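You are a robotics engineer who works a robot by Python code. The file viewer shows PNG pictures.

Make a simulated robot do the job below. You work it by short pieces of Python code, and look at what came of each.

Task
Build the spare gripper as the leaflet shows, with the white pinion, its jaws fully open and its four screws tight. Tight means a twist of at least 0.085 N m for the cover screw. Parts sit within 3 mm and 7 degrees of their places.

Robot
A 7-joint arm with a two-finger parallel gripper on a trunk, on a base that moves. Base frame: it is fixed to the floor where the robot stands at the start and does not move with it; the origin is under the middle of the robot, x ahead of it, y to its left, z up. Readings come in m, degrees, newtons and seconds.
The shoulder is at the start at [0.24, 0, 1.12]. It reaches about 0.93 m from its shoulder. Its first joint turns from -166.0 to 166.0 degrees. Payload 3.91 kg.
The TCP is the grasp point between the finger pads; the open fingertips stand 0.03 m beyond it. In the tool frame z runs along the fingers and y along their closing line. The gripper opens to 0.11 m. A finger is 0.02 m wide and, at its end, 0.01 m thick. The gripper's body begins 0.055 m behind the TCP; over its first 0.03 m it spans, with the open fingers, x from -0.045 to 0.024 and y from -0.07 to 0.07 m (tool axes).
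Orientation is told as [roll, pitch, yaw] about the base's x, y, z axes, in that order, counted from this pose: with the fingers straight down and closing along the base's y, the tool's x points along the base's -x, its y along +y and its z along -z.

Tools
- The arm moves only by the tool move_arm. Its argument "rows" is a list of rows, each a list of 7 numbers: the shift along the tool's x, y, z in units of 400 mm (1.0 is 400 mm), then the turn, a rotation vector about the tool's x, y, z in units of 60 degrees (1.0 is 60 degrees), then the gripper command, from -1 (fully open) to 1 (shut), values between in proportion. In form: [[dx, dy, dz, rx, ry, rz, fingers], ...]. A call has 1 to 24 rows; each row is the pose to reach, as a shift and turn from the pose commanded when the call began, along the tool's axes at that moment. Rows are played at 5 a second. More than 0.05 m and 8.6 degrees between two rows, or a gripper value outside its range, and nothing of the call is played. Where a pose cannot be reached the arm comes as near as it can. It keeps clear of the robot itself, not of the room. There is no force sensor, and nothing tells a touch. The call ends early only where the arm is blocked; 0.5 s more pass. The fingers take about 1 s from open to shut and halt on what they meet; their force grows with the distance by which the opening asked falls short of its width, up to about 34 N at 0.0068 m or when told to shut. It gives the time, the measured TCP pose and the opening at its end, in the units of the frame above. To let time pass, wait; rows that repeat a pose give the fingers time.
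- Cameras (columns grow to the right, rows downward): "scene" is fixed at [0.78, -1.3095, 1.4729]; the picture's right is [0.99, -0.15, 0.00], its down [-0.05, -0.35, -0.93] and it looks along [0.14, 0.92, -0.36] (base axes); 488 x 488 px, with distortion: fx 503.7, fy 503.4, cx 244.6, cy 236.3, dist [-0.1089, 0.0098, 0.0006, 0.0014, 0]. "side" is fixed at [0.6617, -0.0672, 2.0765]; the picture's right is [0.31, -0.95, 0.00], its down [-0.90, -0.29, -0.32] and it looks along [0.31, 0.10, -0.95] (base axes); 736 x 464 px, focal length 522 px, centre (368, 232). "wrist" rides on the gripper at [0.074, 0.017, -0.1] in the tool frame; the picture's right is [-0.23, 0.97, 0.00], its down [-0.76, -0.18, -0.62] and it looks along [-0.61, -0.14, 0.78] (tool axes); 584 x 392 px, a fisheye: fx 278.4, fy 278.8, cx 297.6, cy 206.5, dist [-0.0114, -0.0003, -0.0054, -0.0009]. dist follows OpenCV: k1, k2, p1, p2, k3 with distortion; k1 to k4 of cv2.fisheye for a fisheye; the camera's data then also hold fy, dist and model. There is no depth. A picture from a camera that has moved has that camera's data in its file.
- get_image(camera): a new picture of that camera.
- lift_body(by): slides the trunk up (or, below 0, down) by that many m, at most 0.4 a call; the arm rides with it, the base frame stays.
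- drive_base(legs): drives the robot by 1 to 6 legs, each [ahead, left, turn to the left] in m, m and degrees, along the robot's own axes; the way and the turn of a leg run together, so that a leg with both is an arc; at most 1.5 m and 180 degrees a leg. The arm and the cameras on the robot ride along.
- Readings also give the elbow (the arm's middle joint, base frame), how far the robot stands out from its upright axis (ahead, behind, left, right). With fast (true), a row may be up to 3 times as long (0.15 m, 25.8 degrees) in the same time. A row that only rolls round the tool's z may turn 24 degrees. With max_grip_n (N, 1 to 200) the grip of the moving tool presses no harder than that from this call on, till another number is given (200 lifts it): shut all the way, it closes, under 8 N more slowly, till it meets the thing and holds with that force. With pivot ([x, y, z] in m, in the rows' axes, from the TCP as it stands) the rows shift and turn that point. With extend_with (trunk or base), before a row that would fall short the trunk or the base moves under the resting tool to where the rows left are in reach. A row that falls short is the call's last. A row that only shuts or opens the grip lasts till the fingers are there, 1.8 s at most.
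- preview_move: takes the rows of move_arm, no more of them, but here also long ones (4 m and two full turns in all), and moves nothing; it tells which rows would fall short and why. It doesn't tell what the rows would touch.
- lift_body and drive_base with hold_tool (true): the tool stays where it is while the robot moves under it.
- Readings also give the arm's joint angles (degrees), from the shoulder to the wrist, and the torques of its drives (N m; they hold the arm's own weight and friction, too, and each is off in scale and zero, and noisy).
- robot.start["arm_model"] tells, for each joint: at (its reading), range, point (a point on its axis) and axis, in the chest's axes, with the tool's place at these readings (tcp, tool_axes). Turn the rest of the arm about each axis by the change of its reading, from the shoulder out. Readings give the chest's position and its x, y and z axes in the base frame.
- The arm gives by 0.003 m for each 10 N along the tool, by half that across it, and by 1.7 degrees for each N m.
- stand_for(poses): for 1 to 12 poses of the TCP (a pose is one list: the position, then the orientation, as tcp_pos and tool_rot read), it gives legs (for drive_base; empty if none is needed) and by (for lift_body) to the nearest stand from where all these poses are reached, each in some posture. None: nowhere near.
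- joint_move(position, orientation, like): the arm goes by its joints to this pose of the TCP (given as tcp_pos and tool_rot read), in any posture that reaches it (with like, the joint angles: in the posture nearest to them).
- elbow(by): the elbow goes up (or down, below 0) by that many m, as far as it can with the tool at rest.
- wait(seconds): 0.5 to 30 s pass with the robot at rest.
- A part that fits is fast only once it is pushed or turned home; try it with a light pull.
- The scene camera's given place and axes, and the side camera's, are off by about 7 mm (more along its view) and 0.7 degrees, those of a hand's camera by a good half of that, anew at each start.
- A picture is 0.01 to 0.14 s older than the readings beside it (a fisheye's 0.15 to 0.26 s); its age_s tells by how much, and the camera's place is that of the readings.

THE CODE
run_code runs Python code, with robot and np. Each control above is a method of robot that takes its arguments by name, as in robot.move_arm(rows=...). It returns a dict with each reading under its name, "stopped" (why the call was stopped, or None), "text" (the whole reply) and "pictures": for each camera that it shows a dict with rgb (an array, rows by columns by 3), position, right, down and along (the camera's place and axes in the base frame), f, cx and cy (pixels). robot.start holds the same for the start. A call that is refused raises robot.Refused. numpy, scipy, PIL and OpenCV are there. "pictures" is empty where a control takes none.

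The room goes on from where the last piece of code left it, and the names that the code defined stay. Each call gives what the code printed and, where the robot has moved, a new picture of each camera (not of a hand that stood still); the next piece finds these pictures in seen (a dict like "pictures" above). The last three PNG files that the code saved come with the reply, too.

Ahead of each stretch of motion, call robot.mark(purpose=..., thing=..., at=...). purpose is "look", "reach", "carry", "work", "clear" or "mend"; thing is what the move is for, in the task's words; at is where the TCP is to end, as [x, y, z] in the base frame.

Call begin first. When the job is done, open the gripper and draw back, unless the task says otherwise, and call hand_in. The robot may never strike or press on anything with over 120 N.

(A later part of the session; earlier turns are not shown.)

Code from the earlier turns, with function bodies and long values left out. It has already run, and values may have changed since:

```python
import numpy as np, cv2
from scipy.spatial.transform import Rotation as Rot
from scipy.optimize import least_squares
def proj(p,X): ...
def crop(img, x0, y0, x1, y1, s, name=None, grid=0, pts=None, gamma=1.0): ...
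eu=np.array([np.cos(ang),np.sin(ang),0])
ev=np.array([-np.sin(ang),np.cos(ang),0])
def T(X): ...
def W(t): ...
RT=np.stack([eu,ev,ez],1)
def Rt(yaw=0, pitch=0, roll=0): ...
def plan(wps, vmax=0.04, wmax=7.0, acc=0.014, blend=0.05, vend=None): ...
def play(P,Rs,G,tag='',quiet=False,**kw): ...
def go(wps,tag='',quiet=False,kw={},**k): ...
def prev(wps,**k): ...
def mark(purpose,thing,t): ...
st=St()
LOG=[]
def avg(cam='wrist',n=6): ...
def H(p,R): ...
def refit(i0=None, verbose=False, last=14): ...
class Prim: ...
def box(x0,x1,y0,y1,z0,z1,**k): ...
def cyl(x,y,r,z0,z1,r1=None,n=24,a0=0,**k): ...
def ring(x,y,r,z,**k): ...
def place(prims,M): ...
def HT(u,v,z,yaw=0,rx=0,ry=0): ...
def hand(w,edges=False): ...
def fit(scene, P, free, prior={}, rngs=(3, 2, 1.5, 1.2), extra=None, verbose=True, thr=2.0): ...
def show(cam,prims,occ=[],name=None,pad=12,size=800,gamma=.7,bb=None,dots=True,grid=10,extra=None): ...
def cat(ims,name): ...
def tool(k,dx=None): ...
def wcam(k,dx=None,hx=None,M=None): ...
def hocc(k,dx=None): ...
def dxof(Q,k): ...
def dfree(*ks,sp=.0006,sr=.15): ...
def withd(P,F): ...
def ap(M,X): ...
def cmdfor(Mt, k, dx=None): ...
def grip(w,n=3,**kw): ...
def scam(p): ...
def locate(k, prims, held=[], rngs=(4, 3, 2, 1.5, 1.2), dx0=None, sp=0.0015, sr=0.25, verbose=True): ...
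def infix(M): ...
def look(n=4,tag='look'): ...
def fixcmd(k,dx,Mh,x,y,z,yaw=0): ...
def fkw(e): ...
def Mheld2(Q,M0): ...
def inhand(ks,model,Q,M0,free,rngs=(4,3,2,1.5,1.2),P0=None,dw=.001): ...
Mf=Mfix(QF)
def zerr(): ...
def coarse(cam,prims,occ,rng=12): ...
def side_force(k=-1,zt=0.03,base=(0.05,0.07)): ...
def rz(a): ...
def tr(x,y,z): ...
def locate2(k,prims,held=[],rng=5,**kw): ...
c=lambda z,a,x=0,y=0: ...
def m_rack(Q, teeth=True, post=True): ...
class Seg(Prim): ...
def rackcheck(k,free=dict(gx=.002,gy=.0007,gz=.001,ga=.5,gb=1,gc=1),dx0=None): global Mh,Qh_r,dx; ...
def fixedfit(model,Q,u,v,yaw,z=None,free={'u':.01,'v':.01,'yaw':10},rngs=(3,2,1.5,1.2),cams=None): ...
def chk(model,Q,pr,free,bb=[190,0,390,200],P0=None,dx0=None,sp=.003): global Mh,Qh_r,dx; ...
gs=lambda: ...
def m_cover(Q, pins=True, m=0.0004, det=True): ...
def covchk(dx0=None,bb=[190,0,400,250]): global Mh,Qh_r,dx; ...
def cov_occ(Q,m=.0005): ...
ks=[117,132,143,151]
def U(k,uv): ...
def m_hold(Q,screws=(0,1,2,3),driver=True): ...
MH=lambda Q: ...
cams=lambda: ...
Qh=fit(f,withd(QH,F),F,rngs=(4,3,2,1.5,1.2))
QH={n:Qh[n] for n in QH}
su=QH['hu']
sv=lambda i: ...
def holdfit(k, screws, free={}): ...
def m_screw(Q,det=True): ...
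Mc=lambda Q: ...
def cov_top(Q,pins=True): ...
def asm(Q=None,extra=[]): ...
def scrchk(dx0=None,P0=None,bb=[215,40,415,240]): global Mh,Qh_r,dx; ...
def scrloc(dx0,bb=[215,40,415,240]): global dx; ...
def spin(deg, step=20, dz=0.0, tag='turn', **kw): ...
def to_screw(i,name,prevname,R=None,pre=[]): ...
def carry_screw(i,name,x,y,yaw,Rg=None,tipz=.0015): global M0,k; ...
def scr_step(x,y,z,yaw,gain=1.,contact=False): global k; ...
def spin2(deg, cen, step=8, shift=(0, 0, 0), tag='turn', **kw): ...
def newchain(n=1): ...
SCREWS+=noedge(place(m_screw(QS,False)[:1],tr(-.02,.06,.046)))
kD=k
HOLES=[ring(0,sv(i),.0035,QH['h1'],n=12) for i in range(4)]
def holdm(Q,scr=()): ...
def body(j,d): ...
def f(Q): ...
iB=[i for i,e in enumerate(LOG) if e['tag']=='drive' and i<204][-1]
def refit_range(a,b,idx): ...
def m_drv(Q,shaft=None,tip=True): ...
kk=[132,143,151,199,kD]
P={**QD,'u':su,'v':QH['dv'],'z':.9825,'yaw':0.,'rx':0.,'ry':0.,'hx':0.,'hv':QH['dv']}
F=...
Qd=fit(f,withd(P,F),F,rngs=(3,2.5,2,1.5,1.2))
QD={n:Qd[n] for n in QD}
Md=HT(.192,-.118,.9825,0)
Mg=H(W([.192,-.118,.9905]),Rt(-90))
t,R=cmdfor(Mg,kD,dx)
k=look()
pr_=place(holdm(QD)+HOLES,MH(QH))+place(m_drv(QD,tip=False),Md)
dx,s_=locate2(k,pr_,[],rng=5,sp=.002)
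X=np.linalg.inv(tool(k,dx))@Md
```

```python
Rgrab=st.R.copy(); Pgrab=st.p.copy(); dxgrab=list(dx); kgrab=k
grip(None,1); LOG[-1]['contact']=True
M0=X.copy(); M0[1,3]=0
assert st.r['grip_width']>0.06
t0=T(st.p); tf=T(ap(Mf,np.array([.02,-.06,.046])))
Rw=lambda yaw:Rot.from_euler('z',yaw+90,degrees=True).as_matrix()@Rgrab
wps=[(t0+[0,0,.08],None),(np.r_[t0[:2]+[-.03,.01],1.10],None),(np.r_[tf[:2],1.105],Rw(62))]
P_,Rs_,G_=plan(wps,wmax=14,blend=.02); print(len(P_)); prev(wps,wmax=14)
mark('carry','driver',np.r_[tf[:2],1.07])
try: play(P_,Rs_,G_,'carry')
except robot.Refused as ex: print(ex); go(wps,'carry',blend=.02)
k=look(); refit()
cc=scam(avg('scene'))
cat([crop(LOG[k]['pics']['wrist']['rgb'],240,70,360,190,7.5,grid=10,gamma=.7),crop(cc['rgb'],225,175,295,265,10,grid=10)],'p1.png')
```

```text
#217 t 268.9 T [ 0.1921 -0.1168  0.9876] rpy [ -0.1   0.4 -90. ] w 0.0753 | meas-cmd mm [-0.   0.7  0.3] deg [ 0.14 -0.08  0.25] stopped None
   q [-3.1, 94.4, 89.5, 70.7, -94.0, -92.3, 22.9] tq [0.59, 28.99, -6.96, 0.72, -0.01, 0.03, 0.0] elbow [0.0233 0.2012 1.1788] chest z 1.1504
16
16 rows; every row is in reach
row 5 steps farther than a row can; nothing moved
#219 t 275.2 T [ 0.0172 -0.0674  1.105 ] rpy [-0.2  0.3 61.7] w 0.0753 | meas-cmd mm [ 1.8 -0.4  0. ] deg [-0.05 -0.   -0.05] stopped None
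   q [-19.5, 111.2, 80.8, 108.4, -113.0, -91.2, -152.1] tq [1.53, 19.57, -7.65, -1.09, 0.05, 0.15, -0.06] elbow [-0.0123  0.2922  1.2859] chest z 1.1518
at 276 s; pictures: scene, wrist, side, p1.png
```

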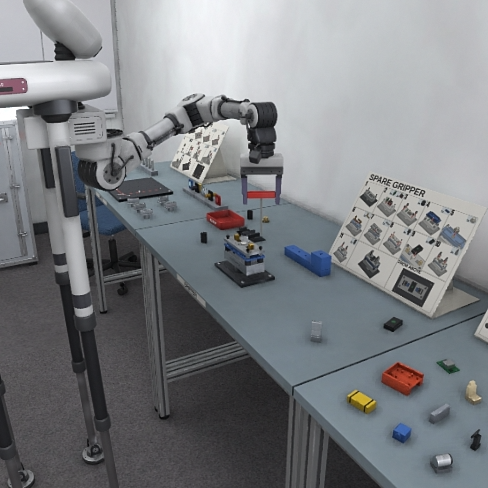

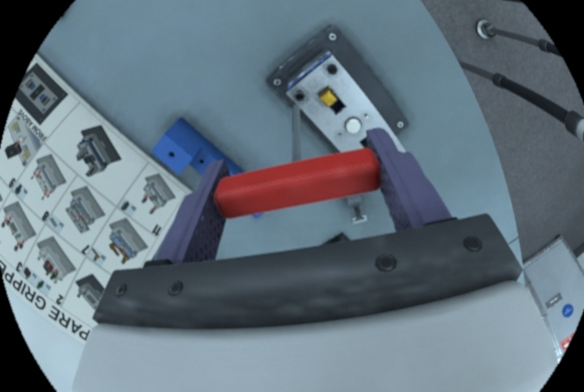

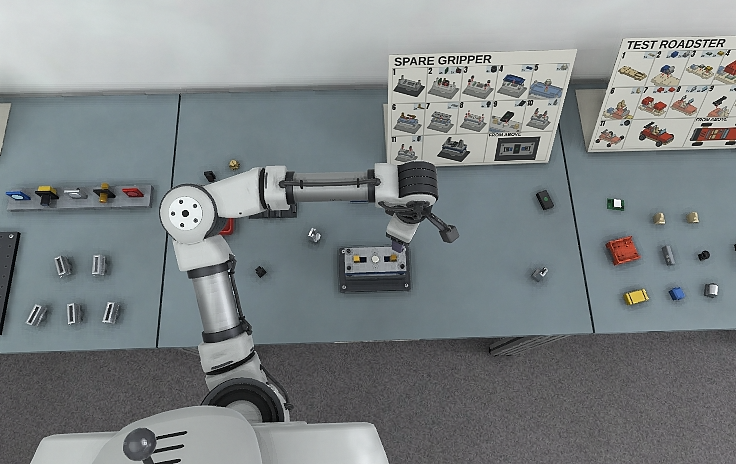

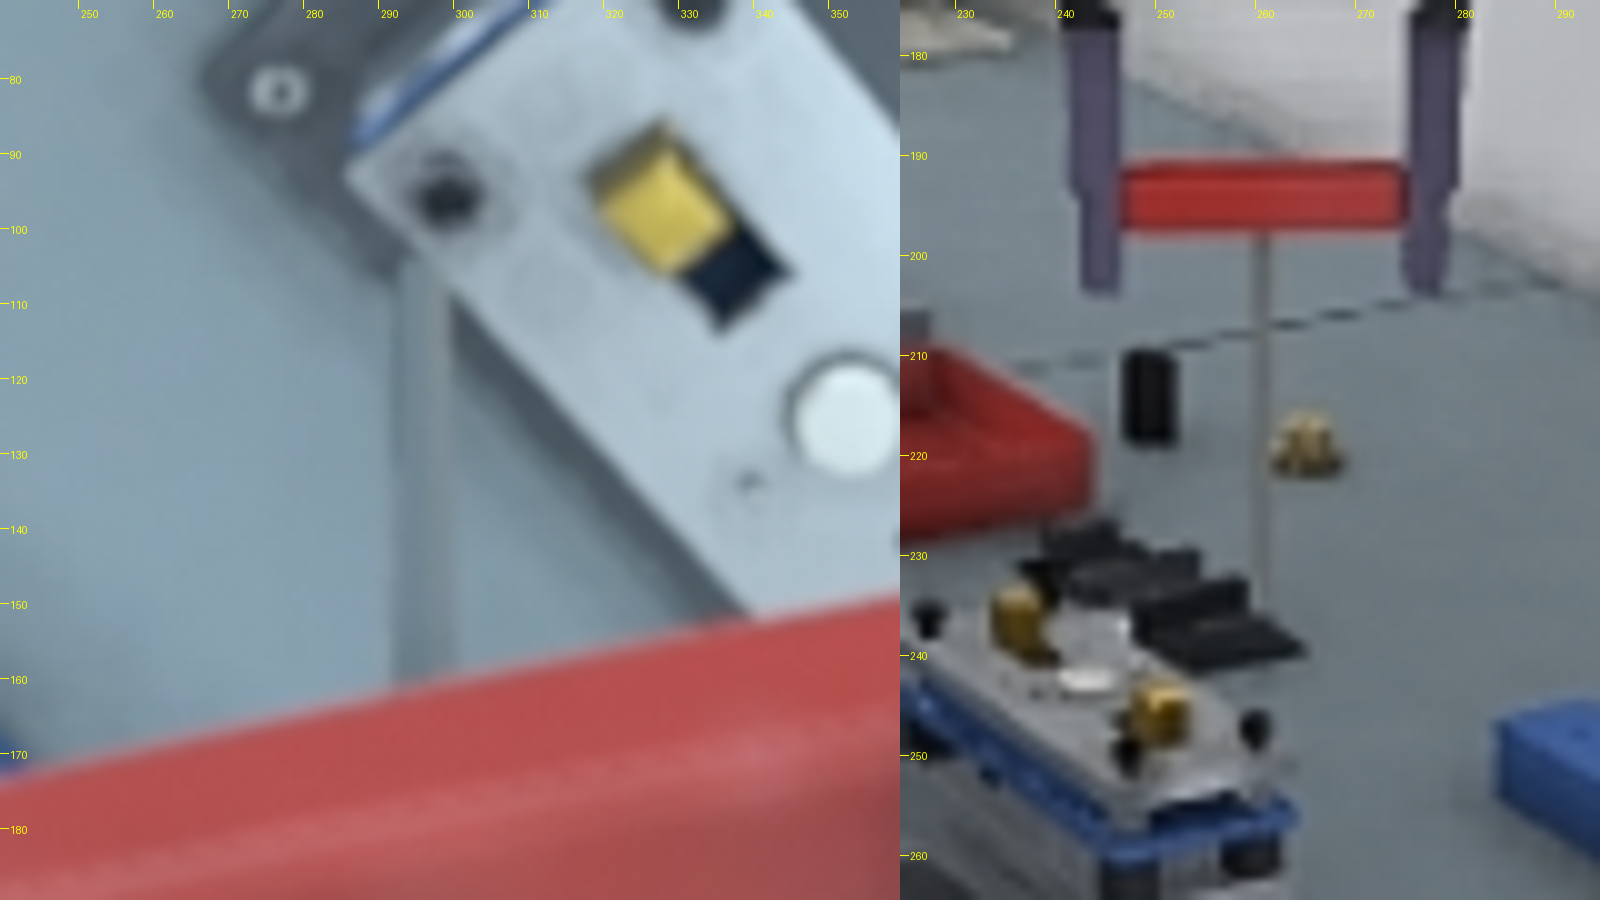

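```python
kd0=k
SXY=[(.02,-.06),(-.02,-.06),(-.02,.06),(.02,.06)]
SZ=[.046]*4
def heads(edges=True,Q=None,skip=()):
    o=[]
    for i,(x,y) in enumerate(SXY):
        if i in skip: continue
        z=SZ[i] if Q is None else Q.get('sz%d'%i,SZ[i])
        if Q is not None: x+=Q.get('sx%d'%i,0); y+=Q.get('sy%d'%i,0)
        o+=[cyl(x,y,.0048,z-.006,z,n=16,edges=edges)]
    return o
Qh_r,s1=inhand([k],lambda Q:m_drv(Q,tip=False),QD,M0,dict(gx=.001,gy=.0003,gz=.001,gb=.5,ga=.5,gc=.5),rngs=(2.5,2,1.5,1.2)); Mh=Mheld2(Qh_r,M0)
dx,s_=locate2(k,asm(extra=heads(False)),place(m_drv(QD),Mh),rng=6,sp=.002)
print(infix(tool(k,dx)@Mh))
pts=lambda L:ap(tool(k,dx)@Mh,np.array([[0,0,-l] for l in L]))
Ls=[.11,.115,.12,.125,.13]
print(proj(s_[0],pts(Ls)),proj(cc,pts(Ls)))
a=show(s_[0],asm(extra=heads())+place(m_drv(QD,shaft=.12),tool(k,dx)@Mh),s_[2][:5],size=900,bb=[270,75,330,135],extra=pts(Ls),gamma=1.5)
b=show(cc,asm(extra=heads())+place(m_drv(QD,shaft=.12),tool(k,dx)@Mh),[],size=900,bb=[235,185,285,260],extra=pts(Ls),dots=False)
cat([a,b],'p1.png')
im=LOG[k]['pics']['wrist']['rgb'][88:128,280:320]; im=(im-im.min())/(im.max()-im.min())*255
crop(im,0,0,40,40,22,'p2.png',grid=5,gamma=1.6)
```

```text
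gx=0.0000(0.0001) gy=0.0002(0.0001) gz=-0.0001(0.0002) gb=0.3668(0.1237) ga=0.2962(0.4438) gc=0.0066(0.1056)
  n 289 mad 0.10;
coarse [0.5 2. ]
dx220=-0.0008(0.0003) dy220=-0.0018(0.0003) dz220=-0.0016(0.0004) ra220=-0.0033(0.0887) rb220=0.0681(0.0934) rc220=-0.3299(0.0684)
  n 367 mad 0.10;
(array([ 19.19, -61.85, 194.89]), array([  0.26,   0.68, 151.79]))
[[295.9155 106.9156]
 [295.9252 105.0389]
 [295.9347 103.2379]
 [295.9438 101.5082]
 [295.9526  99.8459]] [[259.881  233.7128]
 [259.8938 235.4122]
 [259.9065 237.1074]
 [259.9191 238.7983]
 [259.9318 240.485 ]]
at 276 s; pictures: p1.png, p2.png
```

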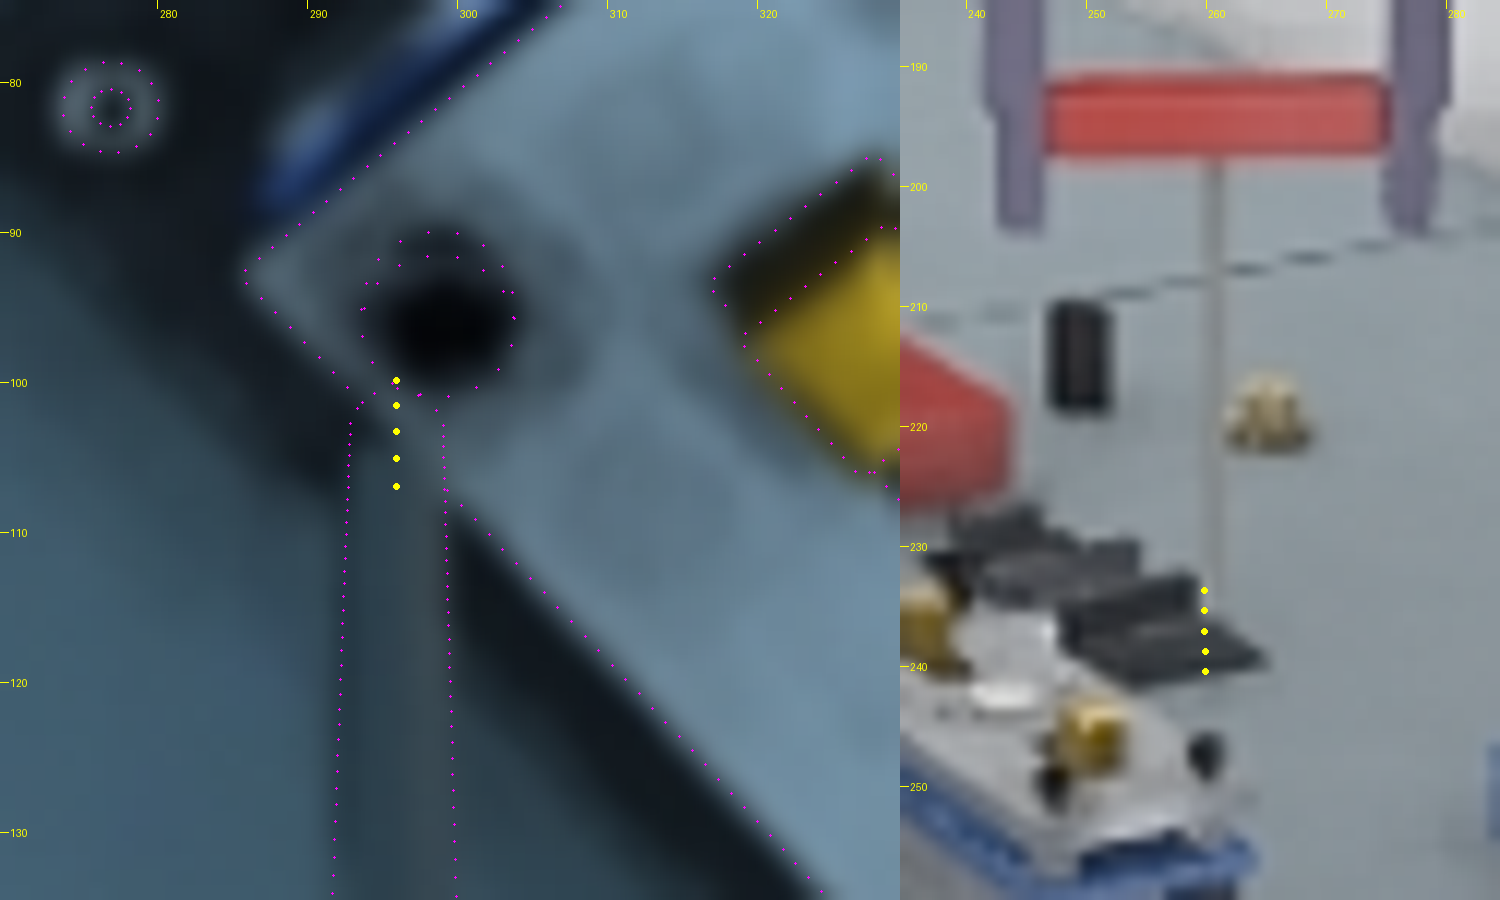

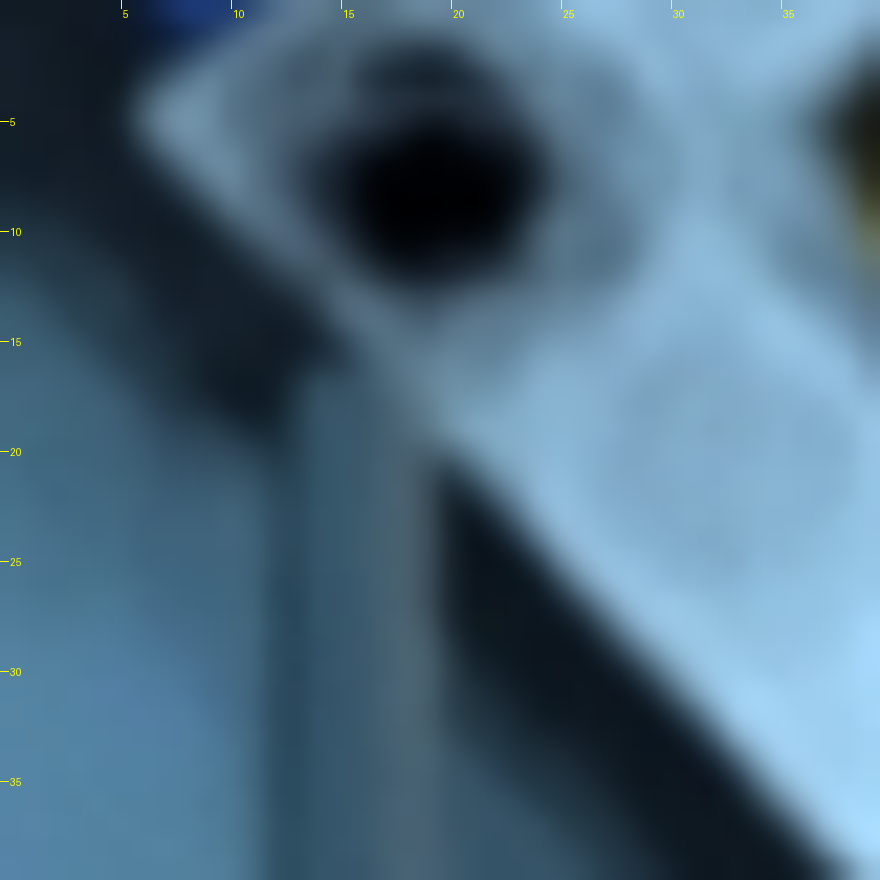

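```python
Qh_r,s1=inhand([k],lambda Q:m_drv(Q,tip=False),QD,M0,dict(gx=.001,gy=.0003,gz=.001,gb=.5,gc=.5),rngs=(2.5,2,1.5,1.2)); Mh=Mheld2(Qh_r,M0)
LD=.116
Mtip=lambda:Mh@tr(0,0,-LD)
print(np.round(Mtip()[:3,3]*1000,2))
def tipcmd2(x,y,z,yaw):
    # driver yaw = tool yaw + 90
    return fixcmd(k,dx,Mtip(),x,y,z,yaw+90)
t,R=tipcmd2(.02,-.06,.0505,68); t0=T(st.p); print(t,t0)
prev([(t,R)])
go([(np.r_[t[:2],t0[2]-.012],R),(t,R)],'driver',acc=.005,blend=.005)
k=look()
def drvloc(dx0=None,bb=[275,85,320,130],scene=False):
    global dx
    if dx0 is None: dx,s_=locate2(k,asm(extra=heads(False)),place(m_drv(QD,shaft=LD),Mh),rng=6,sp=.002,verbose=False)
    else: dx,s_=locate(k,asm(extra=heads(False)),place(m_drv(QD,shaft=LD),Mh),dx0=dx0,rngs=(3,2,1.5,1.2),sp=.003,verbose=False)
    p,a=infix(tool(k,dx)@Mtip())
    print('tip',p,a,'F',side_force(zt=.124),'zerr',round(zerr()*1000,1),'dz',round(dx[2]*1000,1),'q7',LOG[k]['q'][6],'t7',LOG[k]['tq'][6],'w',LOG[k]['w'])
    pr_=asm(extra=heads())+place(m_drv(QD,shaft=LD),tool(k,dx)@Mh)
    cat([show(s_[0],pr_,s_[2][:5],size=700,bb=bb,gamma=.7),show(s_[0],pr_,s_[2][:5],size=700,bb=bb,gamma=.7,dots=False),show(s_[0],pr_,s_[2][:5],size=700,bb=[215,30,395,210])],'p1.png')
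    return p
drvloc()
cc=scam(avg('scene',n=10)); cat([show(cc,asm(extra=heads())+place(m_drv(QD,shaft=LD),tool(k,dx)@Mh),[],size=800,bb=[248,232,272,256],dots=d_) for d_ in(True,False)],'p2.png')
```

```text
gx=0.0000(0.0001) gy=0.0003(0.0001) gz=-0.0000(0.0002) gb=0.4060(0.0956) gc=-0.0175(0.0930)
  n 287 mad 0.11;
[ -0.29  -1.13 122.16]
[ 0.0165 -0.0648  1.0766] [ 0.0156 -0.0666  1.105 ]
3 rows; every row is in reach
#221 t 277.2 T [ 0.0152 -0.0653  1.0755] rpy [ 0.5  0.3 67.8] w 0.0753 | meas-cmd mm [-1.3 -0.5 -1.1] deg [ 0.01 -0.02 -0.21] stopped None
   q [-19.7, 110.5, 84.3, 110.0, -111.7, -88.0, -158.2] tq [0.23, 18.96, -7.64, -1.09, 0.05, 0.21, -0.04] elbow [-0.0113  0.2947  1.2802] chest z 1.1515
coarse [0.5 1.5]
tip [ 20.37 -59.29  50.19] [ -0.07   0.16 158.03] F [ 0.1 -0. ] zerr -0.1 dz -1.9 q7 -158.2 t7 0.02 w 0.0753
at 278 s; pictures: scene, wrist, side, p2.png
```

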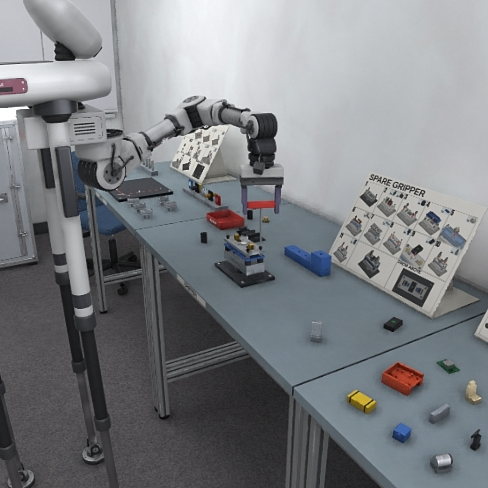

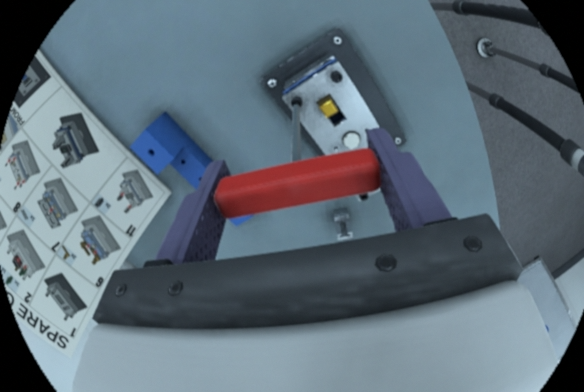

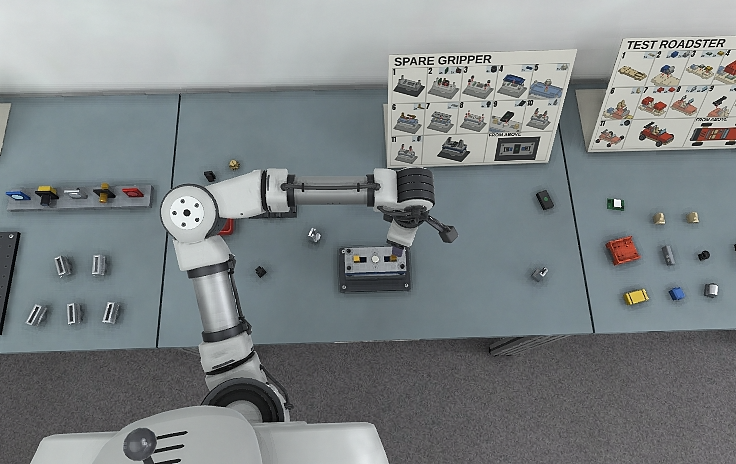

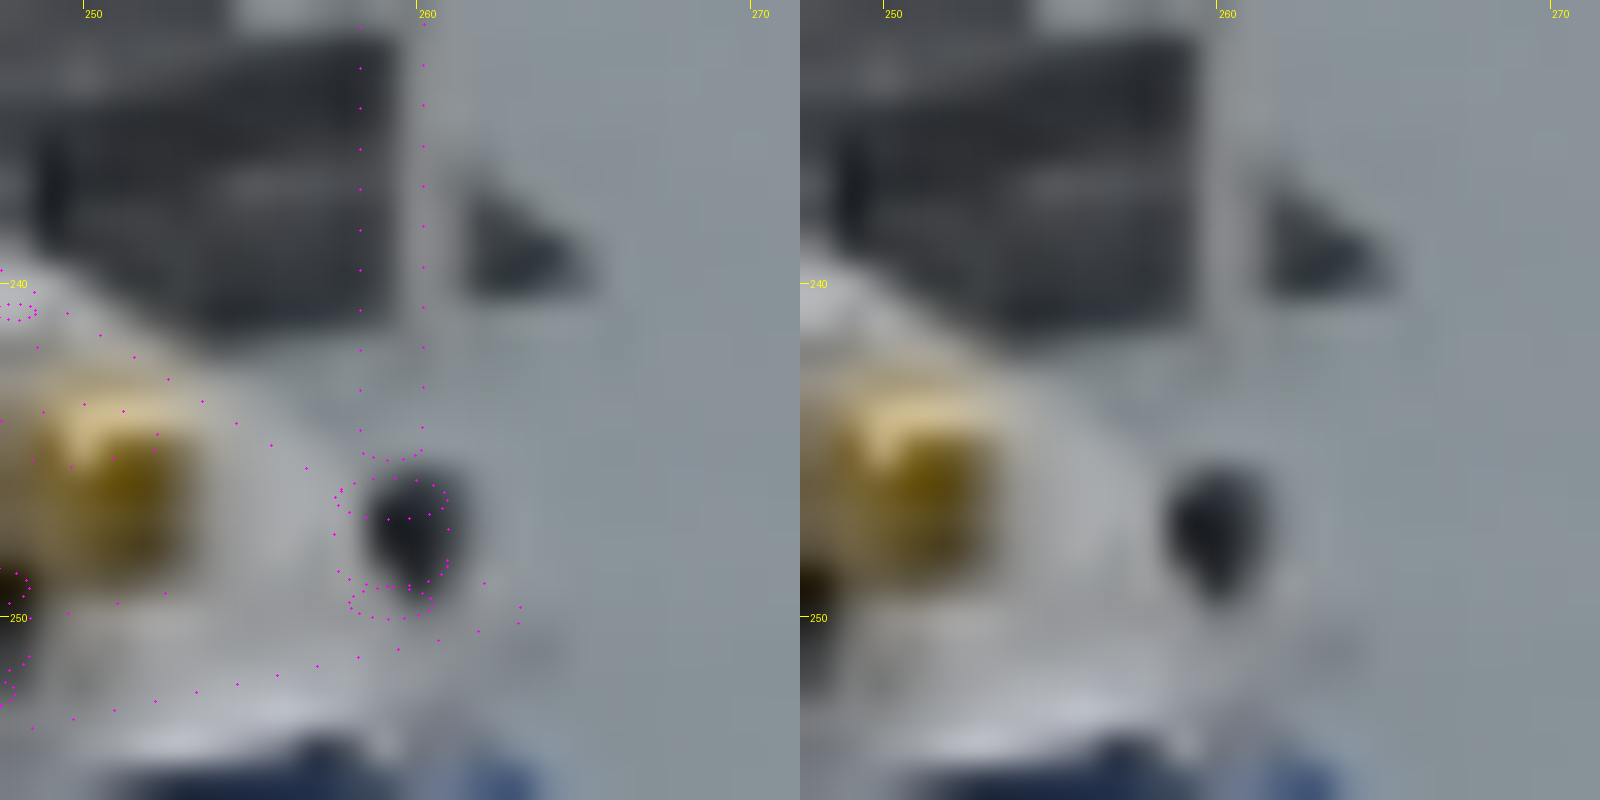

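```python
def drvshow(bb=[280,88,314,122]):
    c_=wcam(k,dx); pr_=asm(extra=heads())+place(m_drv(QD,shaft=LD),tool(k,dx)@Mh); oc=hocc(k,dx)
    cat([show(c_,pr_,oc,size=620,bb=bb,gamma=.7,grid=5),show(c_,pr_,oc,size=620,bb=bb,gamma=.7,dots=False,grid=5),show(c_,pr_,oc,size=620,bb=[215,30,395,210])],'p1.png')
def drvloc(dx0=None):
    global dx
    if dx0 is None: dx,s_=locate2(k,asm(extra=heads(False)),place(m_drv(QD,shaft=LD),Mh),rng=6,sp=.002,verbose=False)
    else: dx,s_=locate(k,asm(extra=heads(False)),place(m_drv(QD,shaft=LD),Mh),dx0=dx0,rngs=(3,2,1.5,1.2),sp=.003,verbose=False)
    p,a=infix(tool(k,dx)@Mtip())
    print('#%d tip'%k,p,a,'F',side_force(zt=.124),'zerr',round(zerr()*1000,1),'dz',round(dx[2]*1000,1),'q7',LOG[k]['q'][6],'t7',LOG[k]['tq'][6],'w',LOG[k]['w'])
    drvshow(); return p
drvshow()
# where do the screw heads stand?
kk=[kd0,k]
F={'sx0':.001,'sy0':.001,'sx1':.001,'sy1':.001,'sz0':.001,'sz1':.001}; F.update(dfree(*kk,sp=.0005,sr=.1))
f=lambda Q:[(wcam(j,np.array(LOG[j]['dx'])+dxof(Q,j)),asm(extra=heads(True,Q)),hocc(j,LOG[j]['dx'])+place(m_drv(QD,shaft=LD+.002),tool(j,LOG[j]['dx'])@Mh)) for j in kk]
Qs=fit(f,withd({'sz0':.046,'sz1':.046},F),F,rngs=(2,1.5,1.2))
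```

```text
sx0=-0.0005(0.0002) sy0=0.0000(0.0003) sx1=-0.0003(0.0001) sy1=-0.0001(0.0003) sz0=0.0459(0.0009) sz1=0.0461(0.0009) dx220=-0.0000(0.0002) dy220=-0.0000(0.0002) dz220=-0.0000(0.0003) ra220=0.0030(0.0625) rb220=0.0005(0.0645) rc220=-0.0154(0.0557) dx222=-0.0001(0.0002) dy222=-0.0001(0.0002) dz222=0.0001(0.0002) ra222=0.0167(0.0624) rb222=-0.0156(0.0649) rc222=-0.0381(0.0547)
  n 411 mad 0.10;  n 390 mad 0.19;
at 278 s; pictures: p1.png
```

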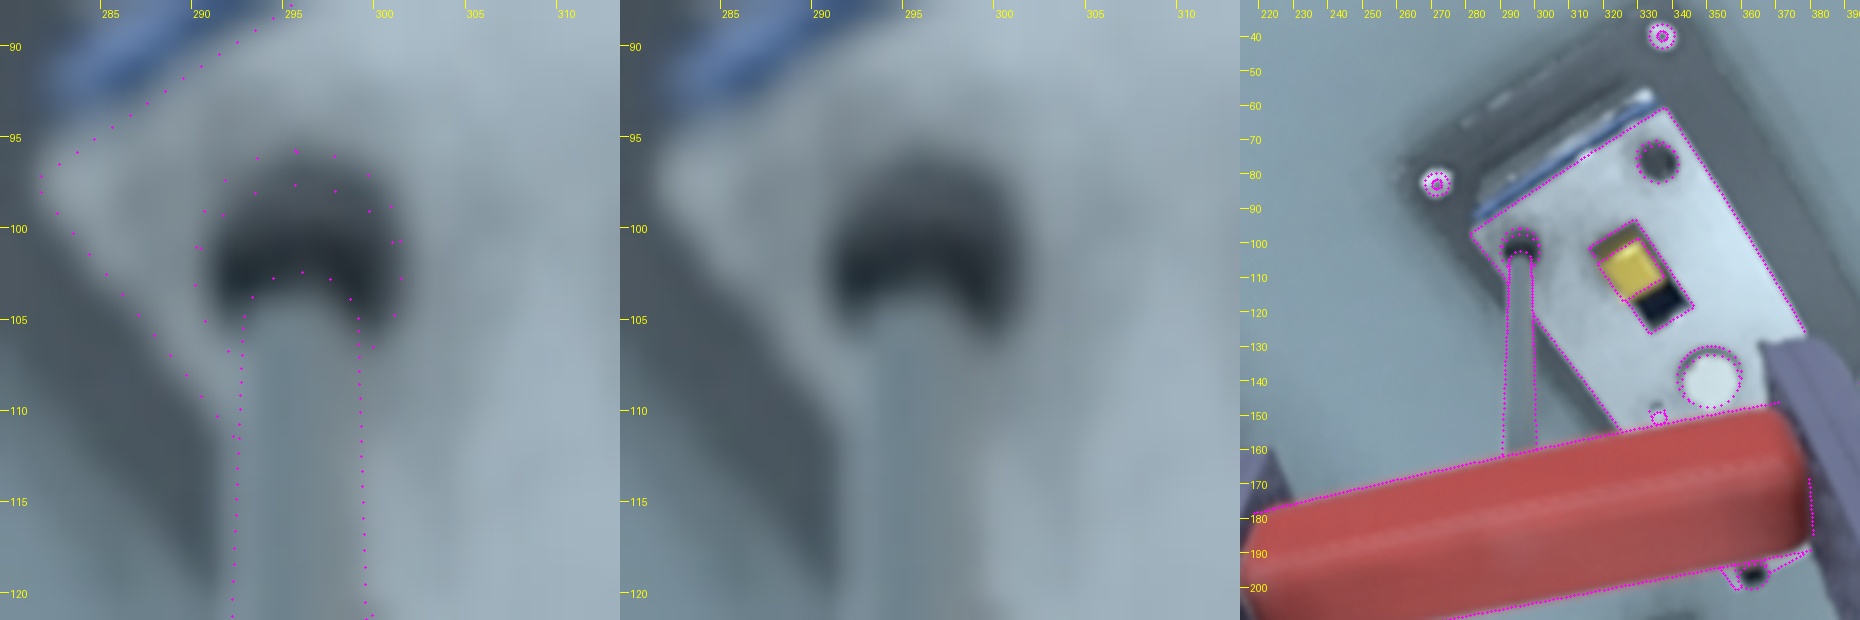

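```python
LD=.1135
Mh=Mh@tr(0,0,0); 
def tipoff(dx_,dy_):
    # tilt the in-hand model so that its tip shifts by (dx_,dy_) in the tool frame
    global Mh
    Rr=Rot.from_rotvec([-dy_/LD,dx_/LD,0]).as_matrix(); Mh=H(Mh[:3,3],Rr@Mh[:3,:3])
tipoff(0,-.0002); print(np.round(Mtip()[:3,3]*1000,2))
SXY[0]=(.0197,-.06); SXY[1]=(-.0202,-.06)
def drv_step(i,z,yaw=None,gain=1.,contact=False,fr=(.3,.7,1.),off=(0,0)):
    global k
    cur,a=infix(tool(k,dx)@Mtip()); cur=cur/1000; x,y=np.array(SXY[i])+off
    yaw=a[2]-90 if yaw is None else yaw
    t,R=tipcmd2(cur[0]+(x-cur[0])*gain,cur[1]+(y-cur[1])*gain,z,yaw); t0=T(st.p)
    play([W(np.r_[t[:2],t0[2]+(t[2]-t0[2])*a_]) for a_ in fr],[R]*len(fr),[st.g]*len(fr),'driver',quiet=True); LOG[-1]['contact']=contact
    k=look(); LOG[-1]['contact']=contact; p=drvloc(dx)
    return np.hypot(p[0]-x*1000,p[1]-y*1000),p[2]
e,z=drv_step(0,.0472)
```

```text
[ -0.27  -1.31 119.65]
#224 tip [ 20.95 -60.15  47.3 ] [ -0.08   0.18 158.1 ] F [0.1 0.1] zerr -0.1 dz -1.8 q7 -158.4 t7 -0.06 w 0.0753
at 279 s; pictures: scene, wrist, side, p1.png
```

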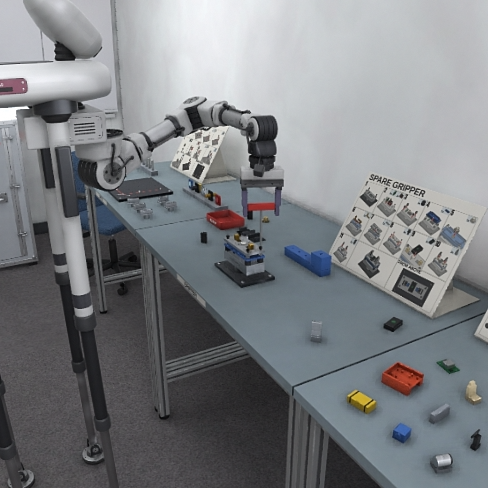

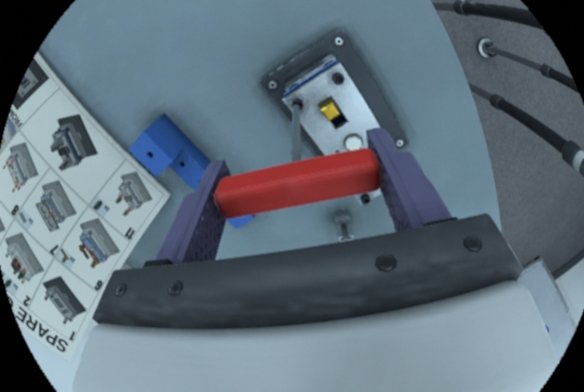

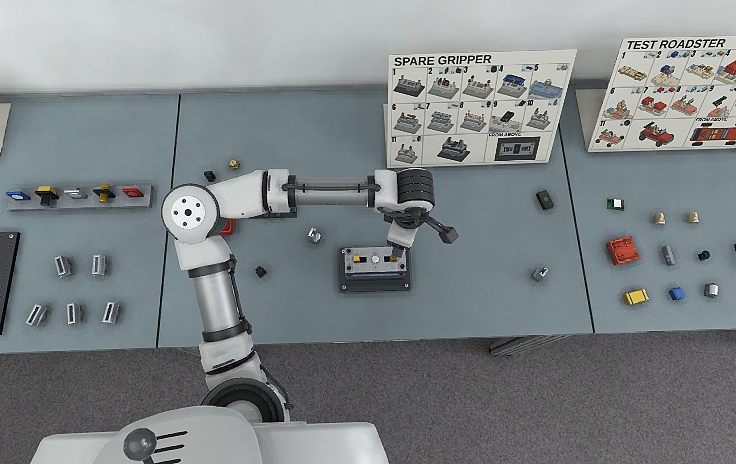

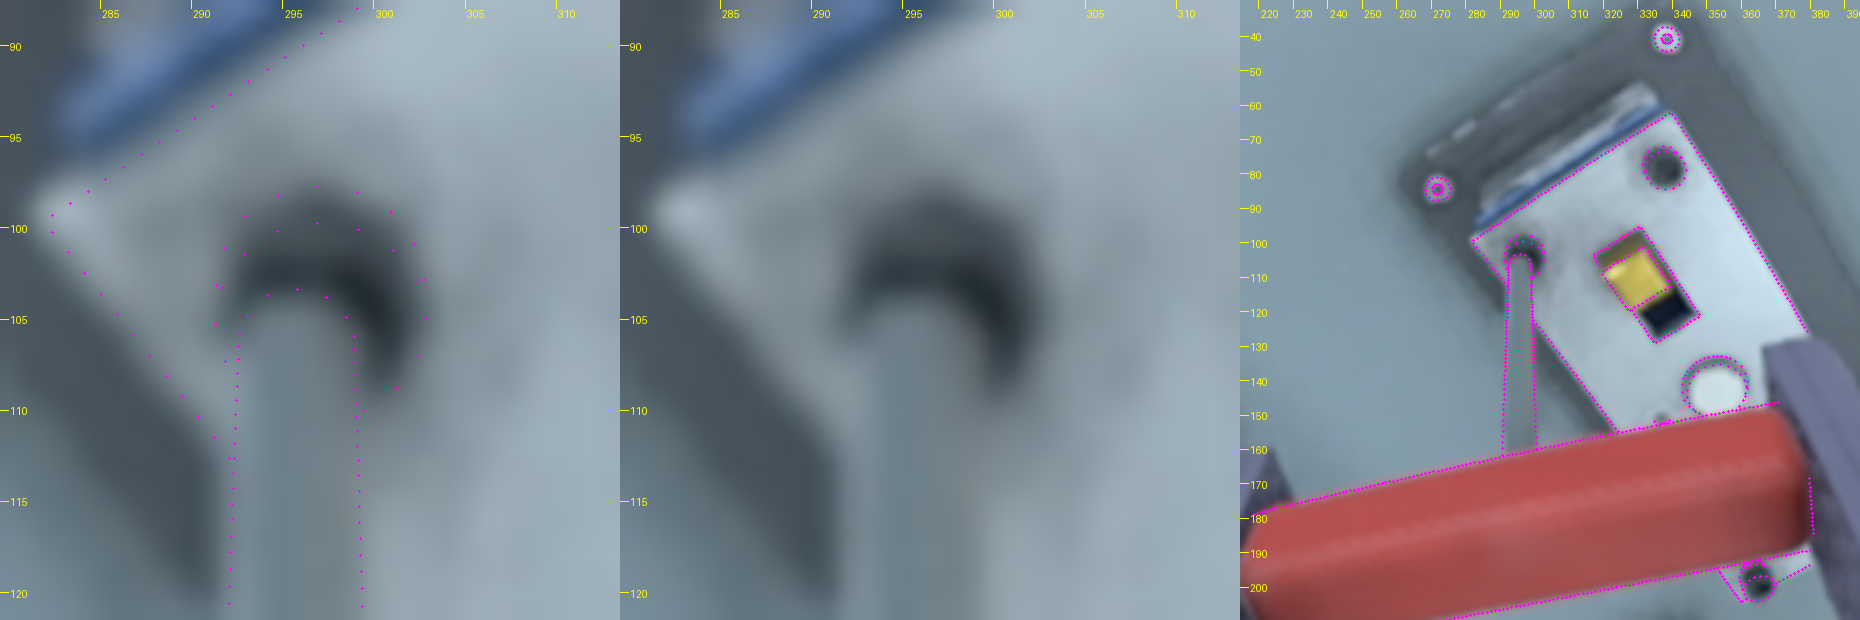

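```python
e,z=drv_step(0,.0466,gain=.9,fr=(.5,1.))
if e<.5: e,z=drv_step(0,.0425,gain=.5,contact=True)
```

```text
#226 tip [ 18.97 -59.92  46.36] [  0.29  -0.26 158.51] F [0.2 0.2] zerr -0.2 dz -2.1 q7 -158.7 t7 0.0 w 0.0753
at 280 s; pictures: scene, wrist, side, p1.png
```

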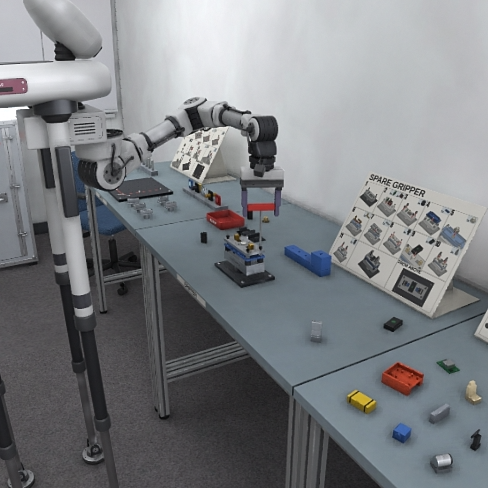

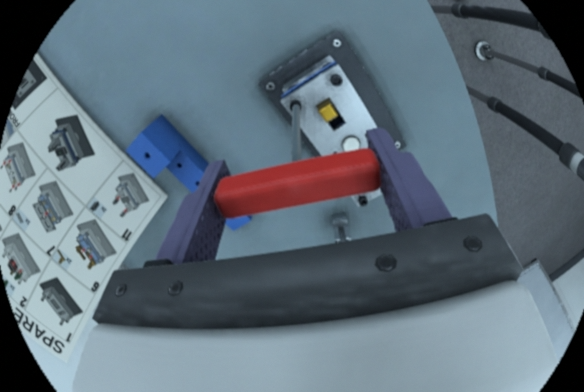

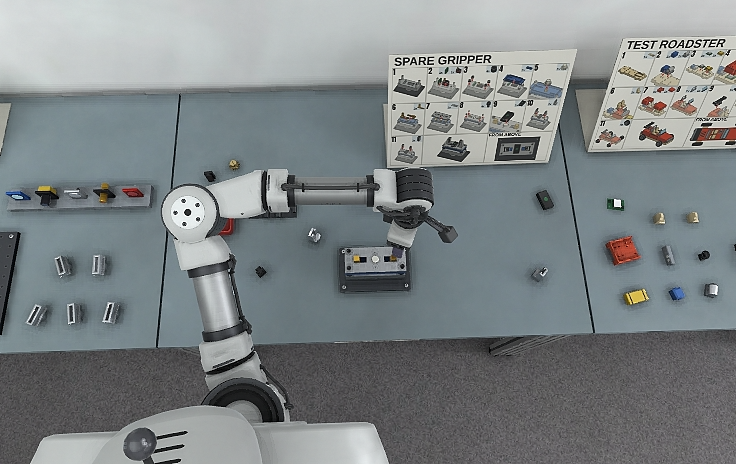

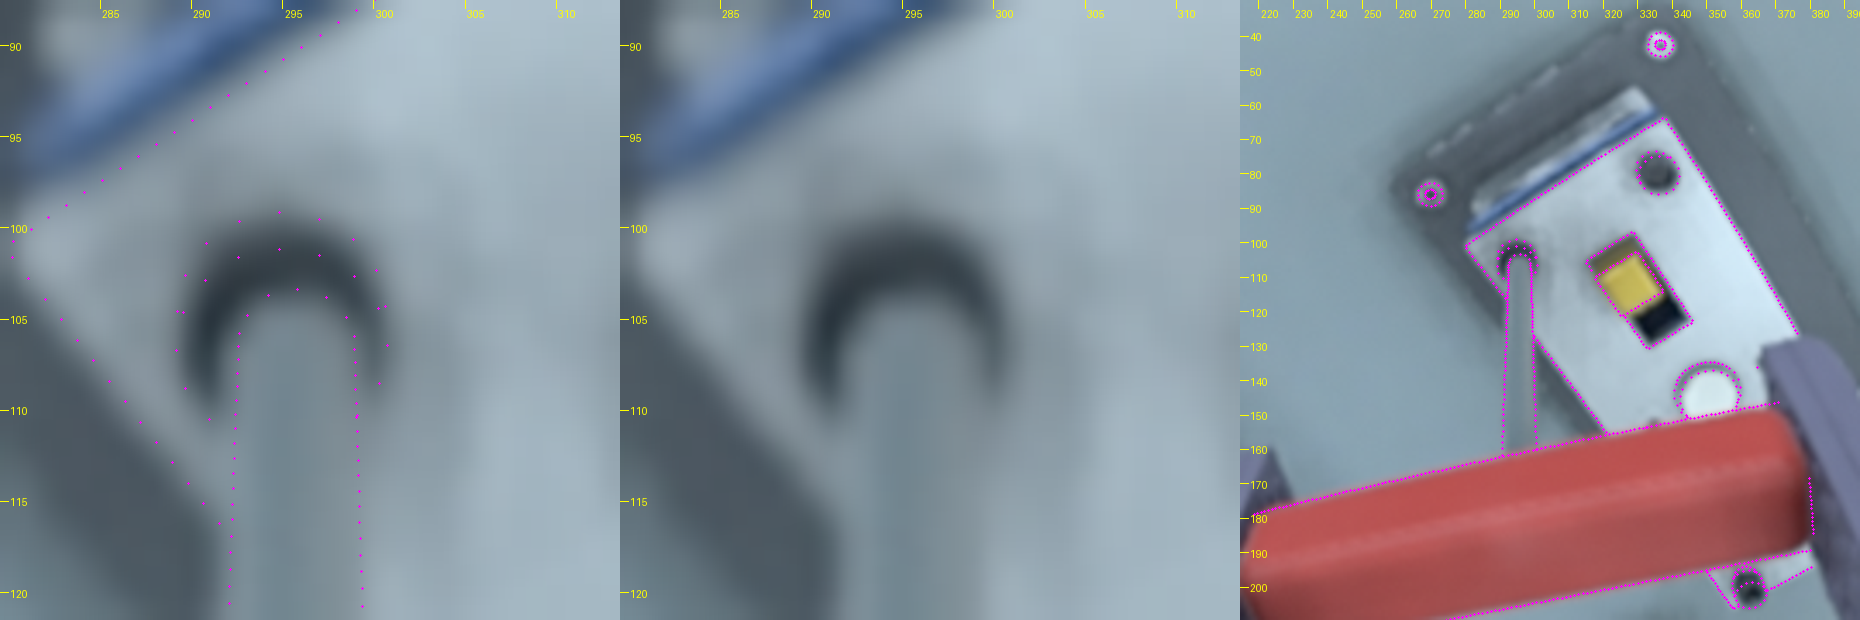

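```python
def drv_move(d,contact=True,fr=(.35,.7,1.),turn=0.):
    global k
    p0=st.p.copy(); R0_=st.R.copy(); n=len(fr); d=np.array(d,float)
    P=[p0+RT@np.r_[d[:2],d[2]*a] for a in fr]
    play(P,[R0_]*n,[st.g]*n,'driver',quiet=True); LOG[-1]['contact']=contact
    k=look(); LOG[-1]['contact']=contact; return drvloc(dx)
mark('work','back right screw',T(st.p)-[0,0,.004])
p=drv_move([.0003,0,-.004])
```

```text
#228 tip [ 19.18 -59.96  43.48] [  0.13  -0.19 158.51] F [1.  1.9] zerr 0.8 dz -1.0 q7 -158.9 t7 0.1 w 0.0753
at 282 s; pictures: scene, wrist, side, p1.png
```

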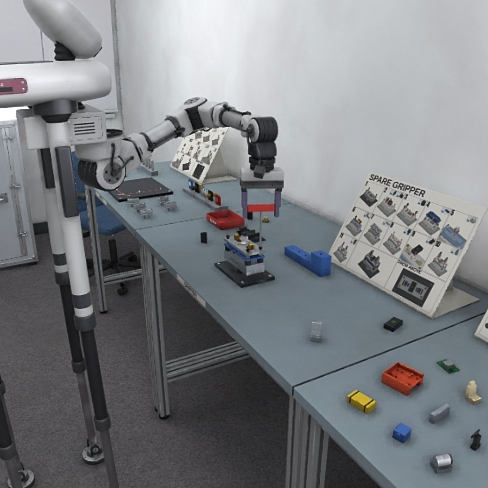

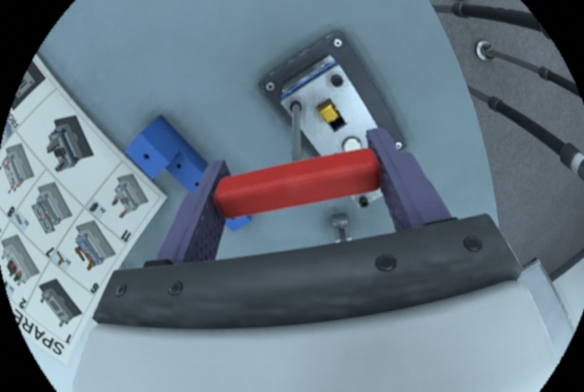

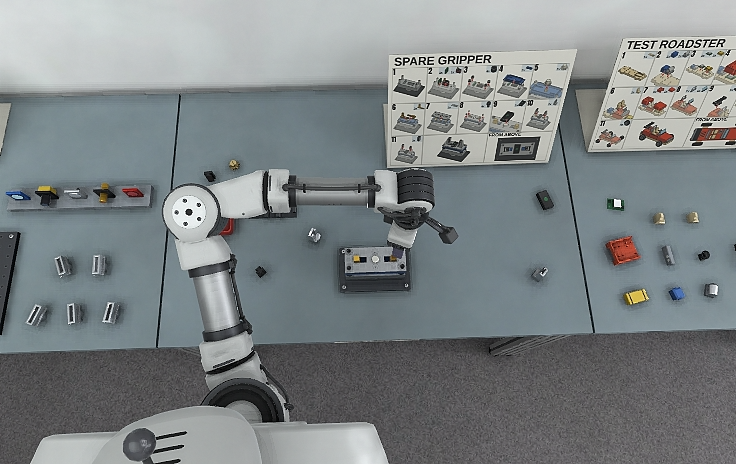

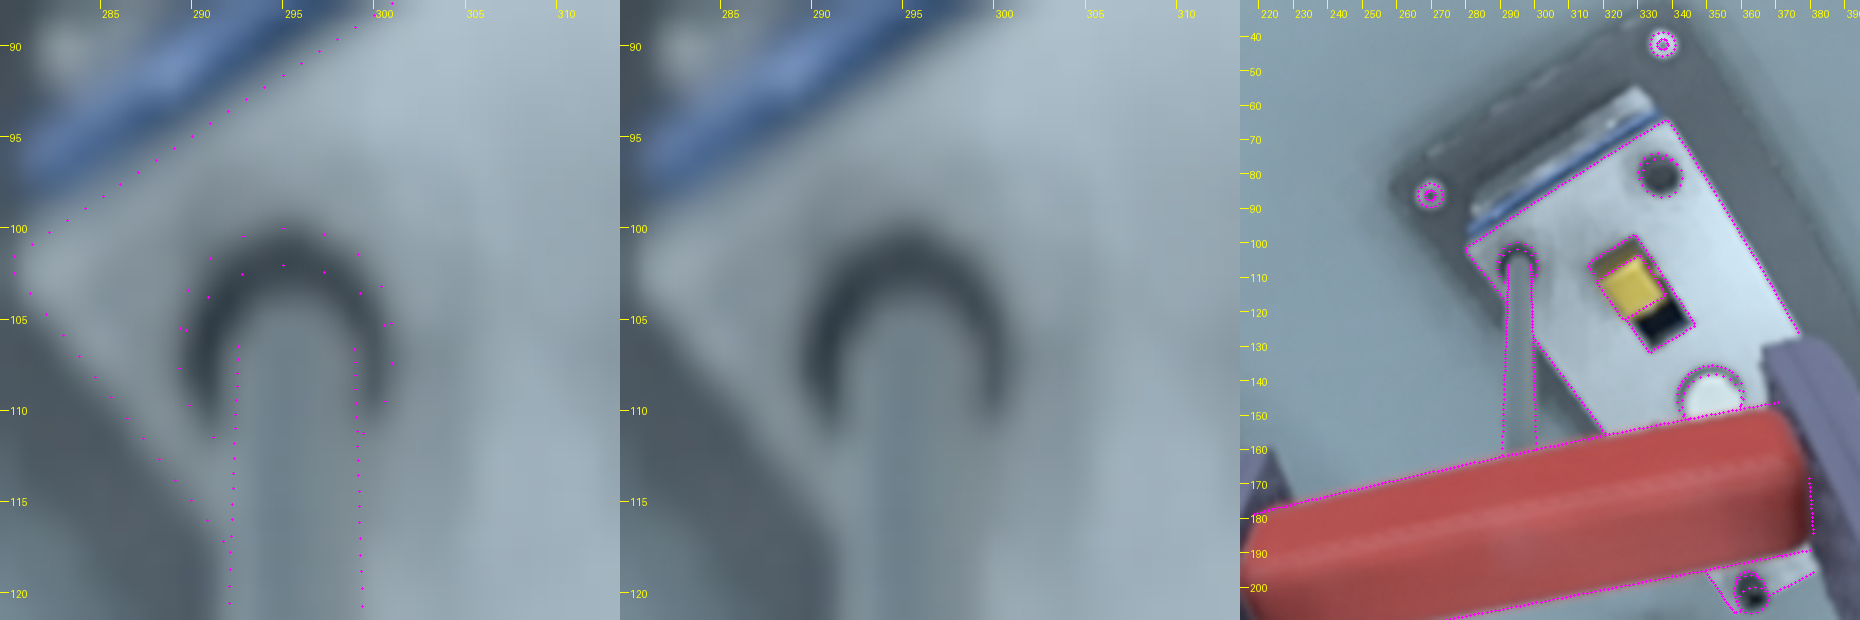

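```python
def twirl_rows(deg,dz=0.,step=20,M=None,shift=(0,0)):
    M=H(st.p,st.R) if M is None else M; Mt=Mtip(); n=max(1,int(np.ceil(abs(deg)/step))); P=[];Rs=[]
    for i in range(1,n+1):
        X=M@Mt@rz(-deg*i/n)@np.linalg.inv(Mt); P.append(X[:3,3]+RT@np.r_[np.array(shift)*min(1,2*i/n),dz*i/n]); Rs.append(X[:3,:3])
    return P,Rs
def twirl(deg,dz=0.,step=20,shift=(0,0),pre=0.):
    global k
    P,Rs=twirl_rows(deg,dz,step,shift=shift); P=[p+[0,0,pre] for p in P]
    play(P,Rs,[st.g]*len(P),'turn',quiet=True); LOG[-1]['contact']=True; t7=LOG[-1]['tq'][6]
    k=look(); LOG[-1]['contact']=True; print('t7 at end',t7,'yaw err',round((RT.T@Rot.from_matrix(st.Rm@st.R.T).as_rotvec(degrees=True))[2],2)); return drvloc(dx)
p=twirl(70,step=14,pre=-.0018)
```

```text
t7 at end 0.06 yaw err -0.01
#230 tip [ 19.89 -60.28  40.7 ] [-0.08 -0.18 88.15] F [ 1.9 -0.2] zerr 0.4 dz -1.9 q7 -91.4 t7 -0.05 w 0.0753
at 283 s; pictures: scene, wrist, side, p1.png
```

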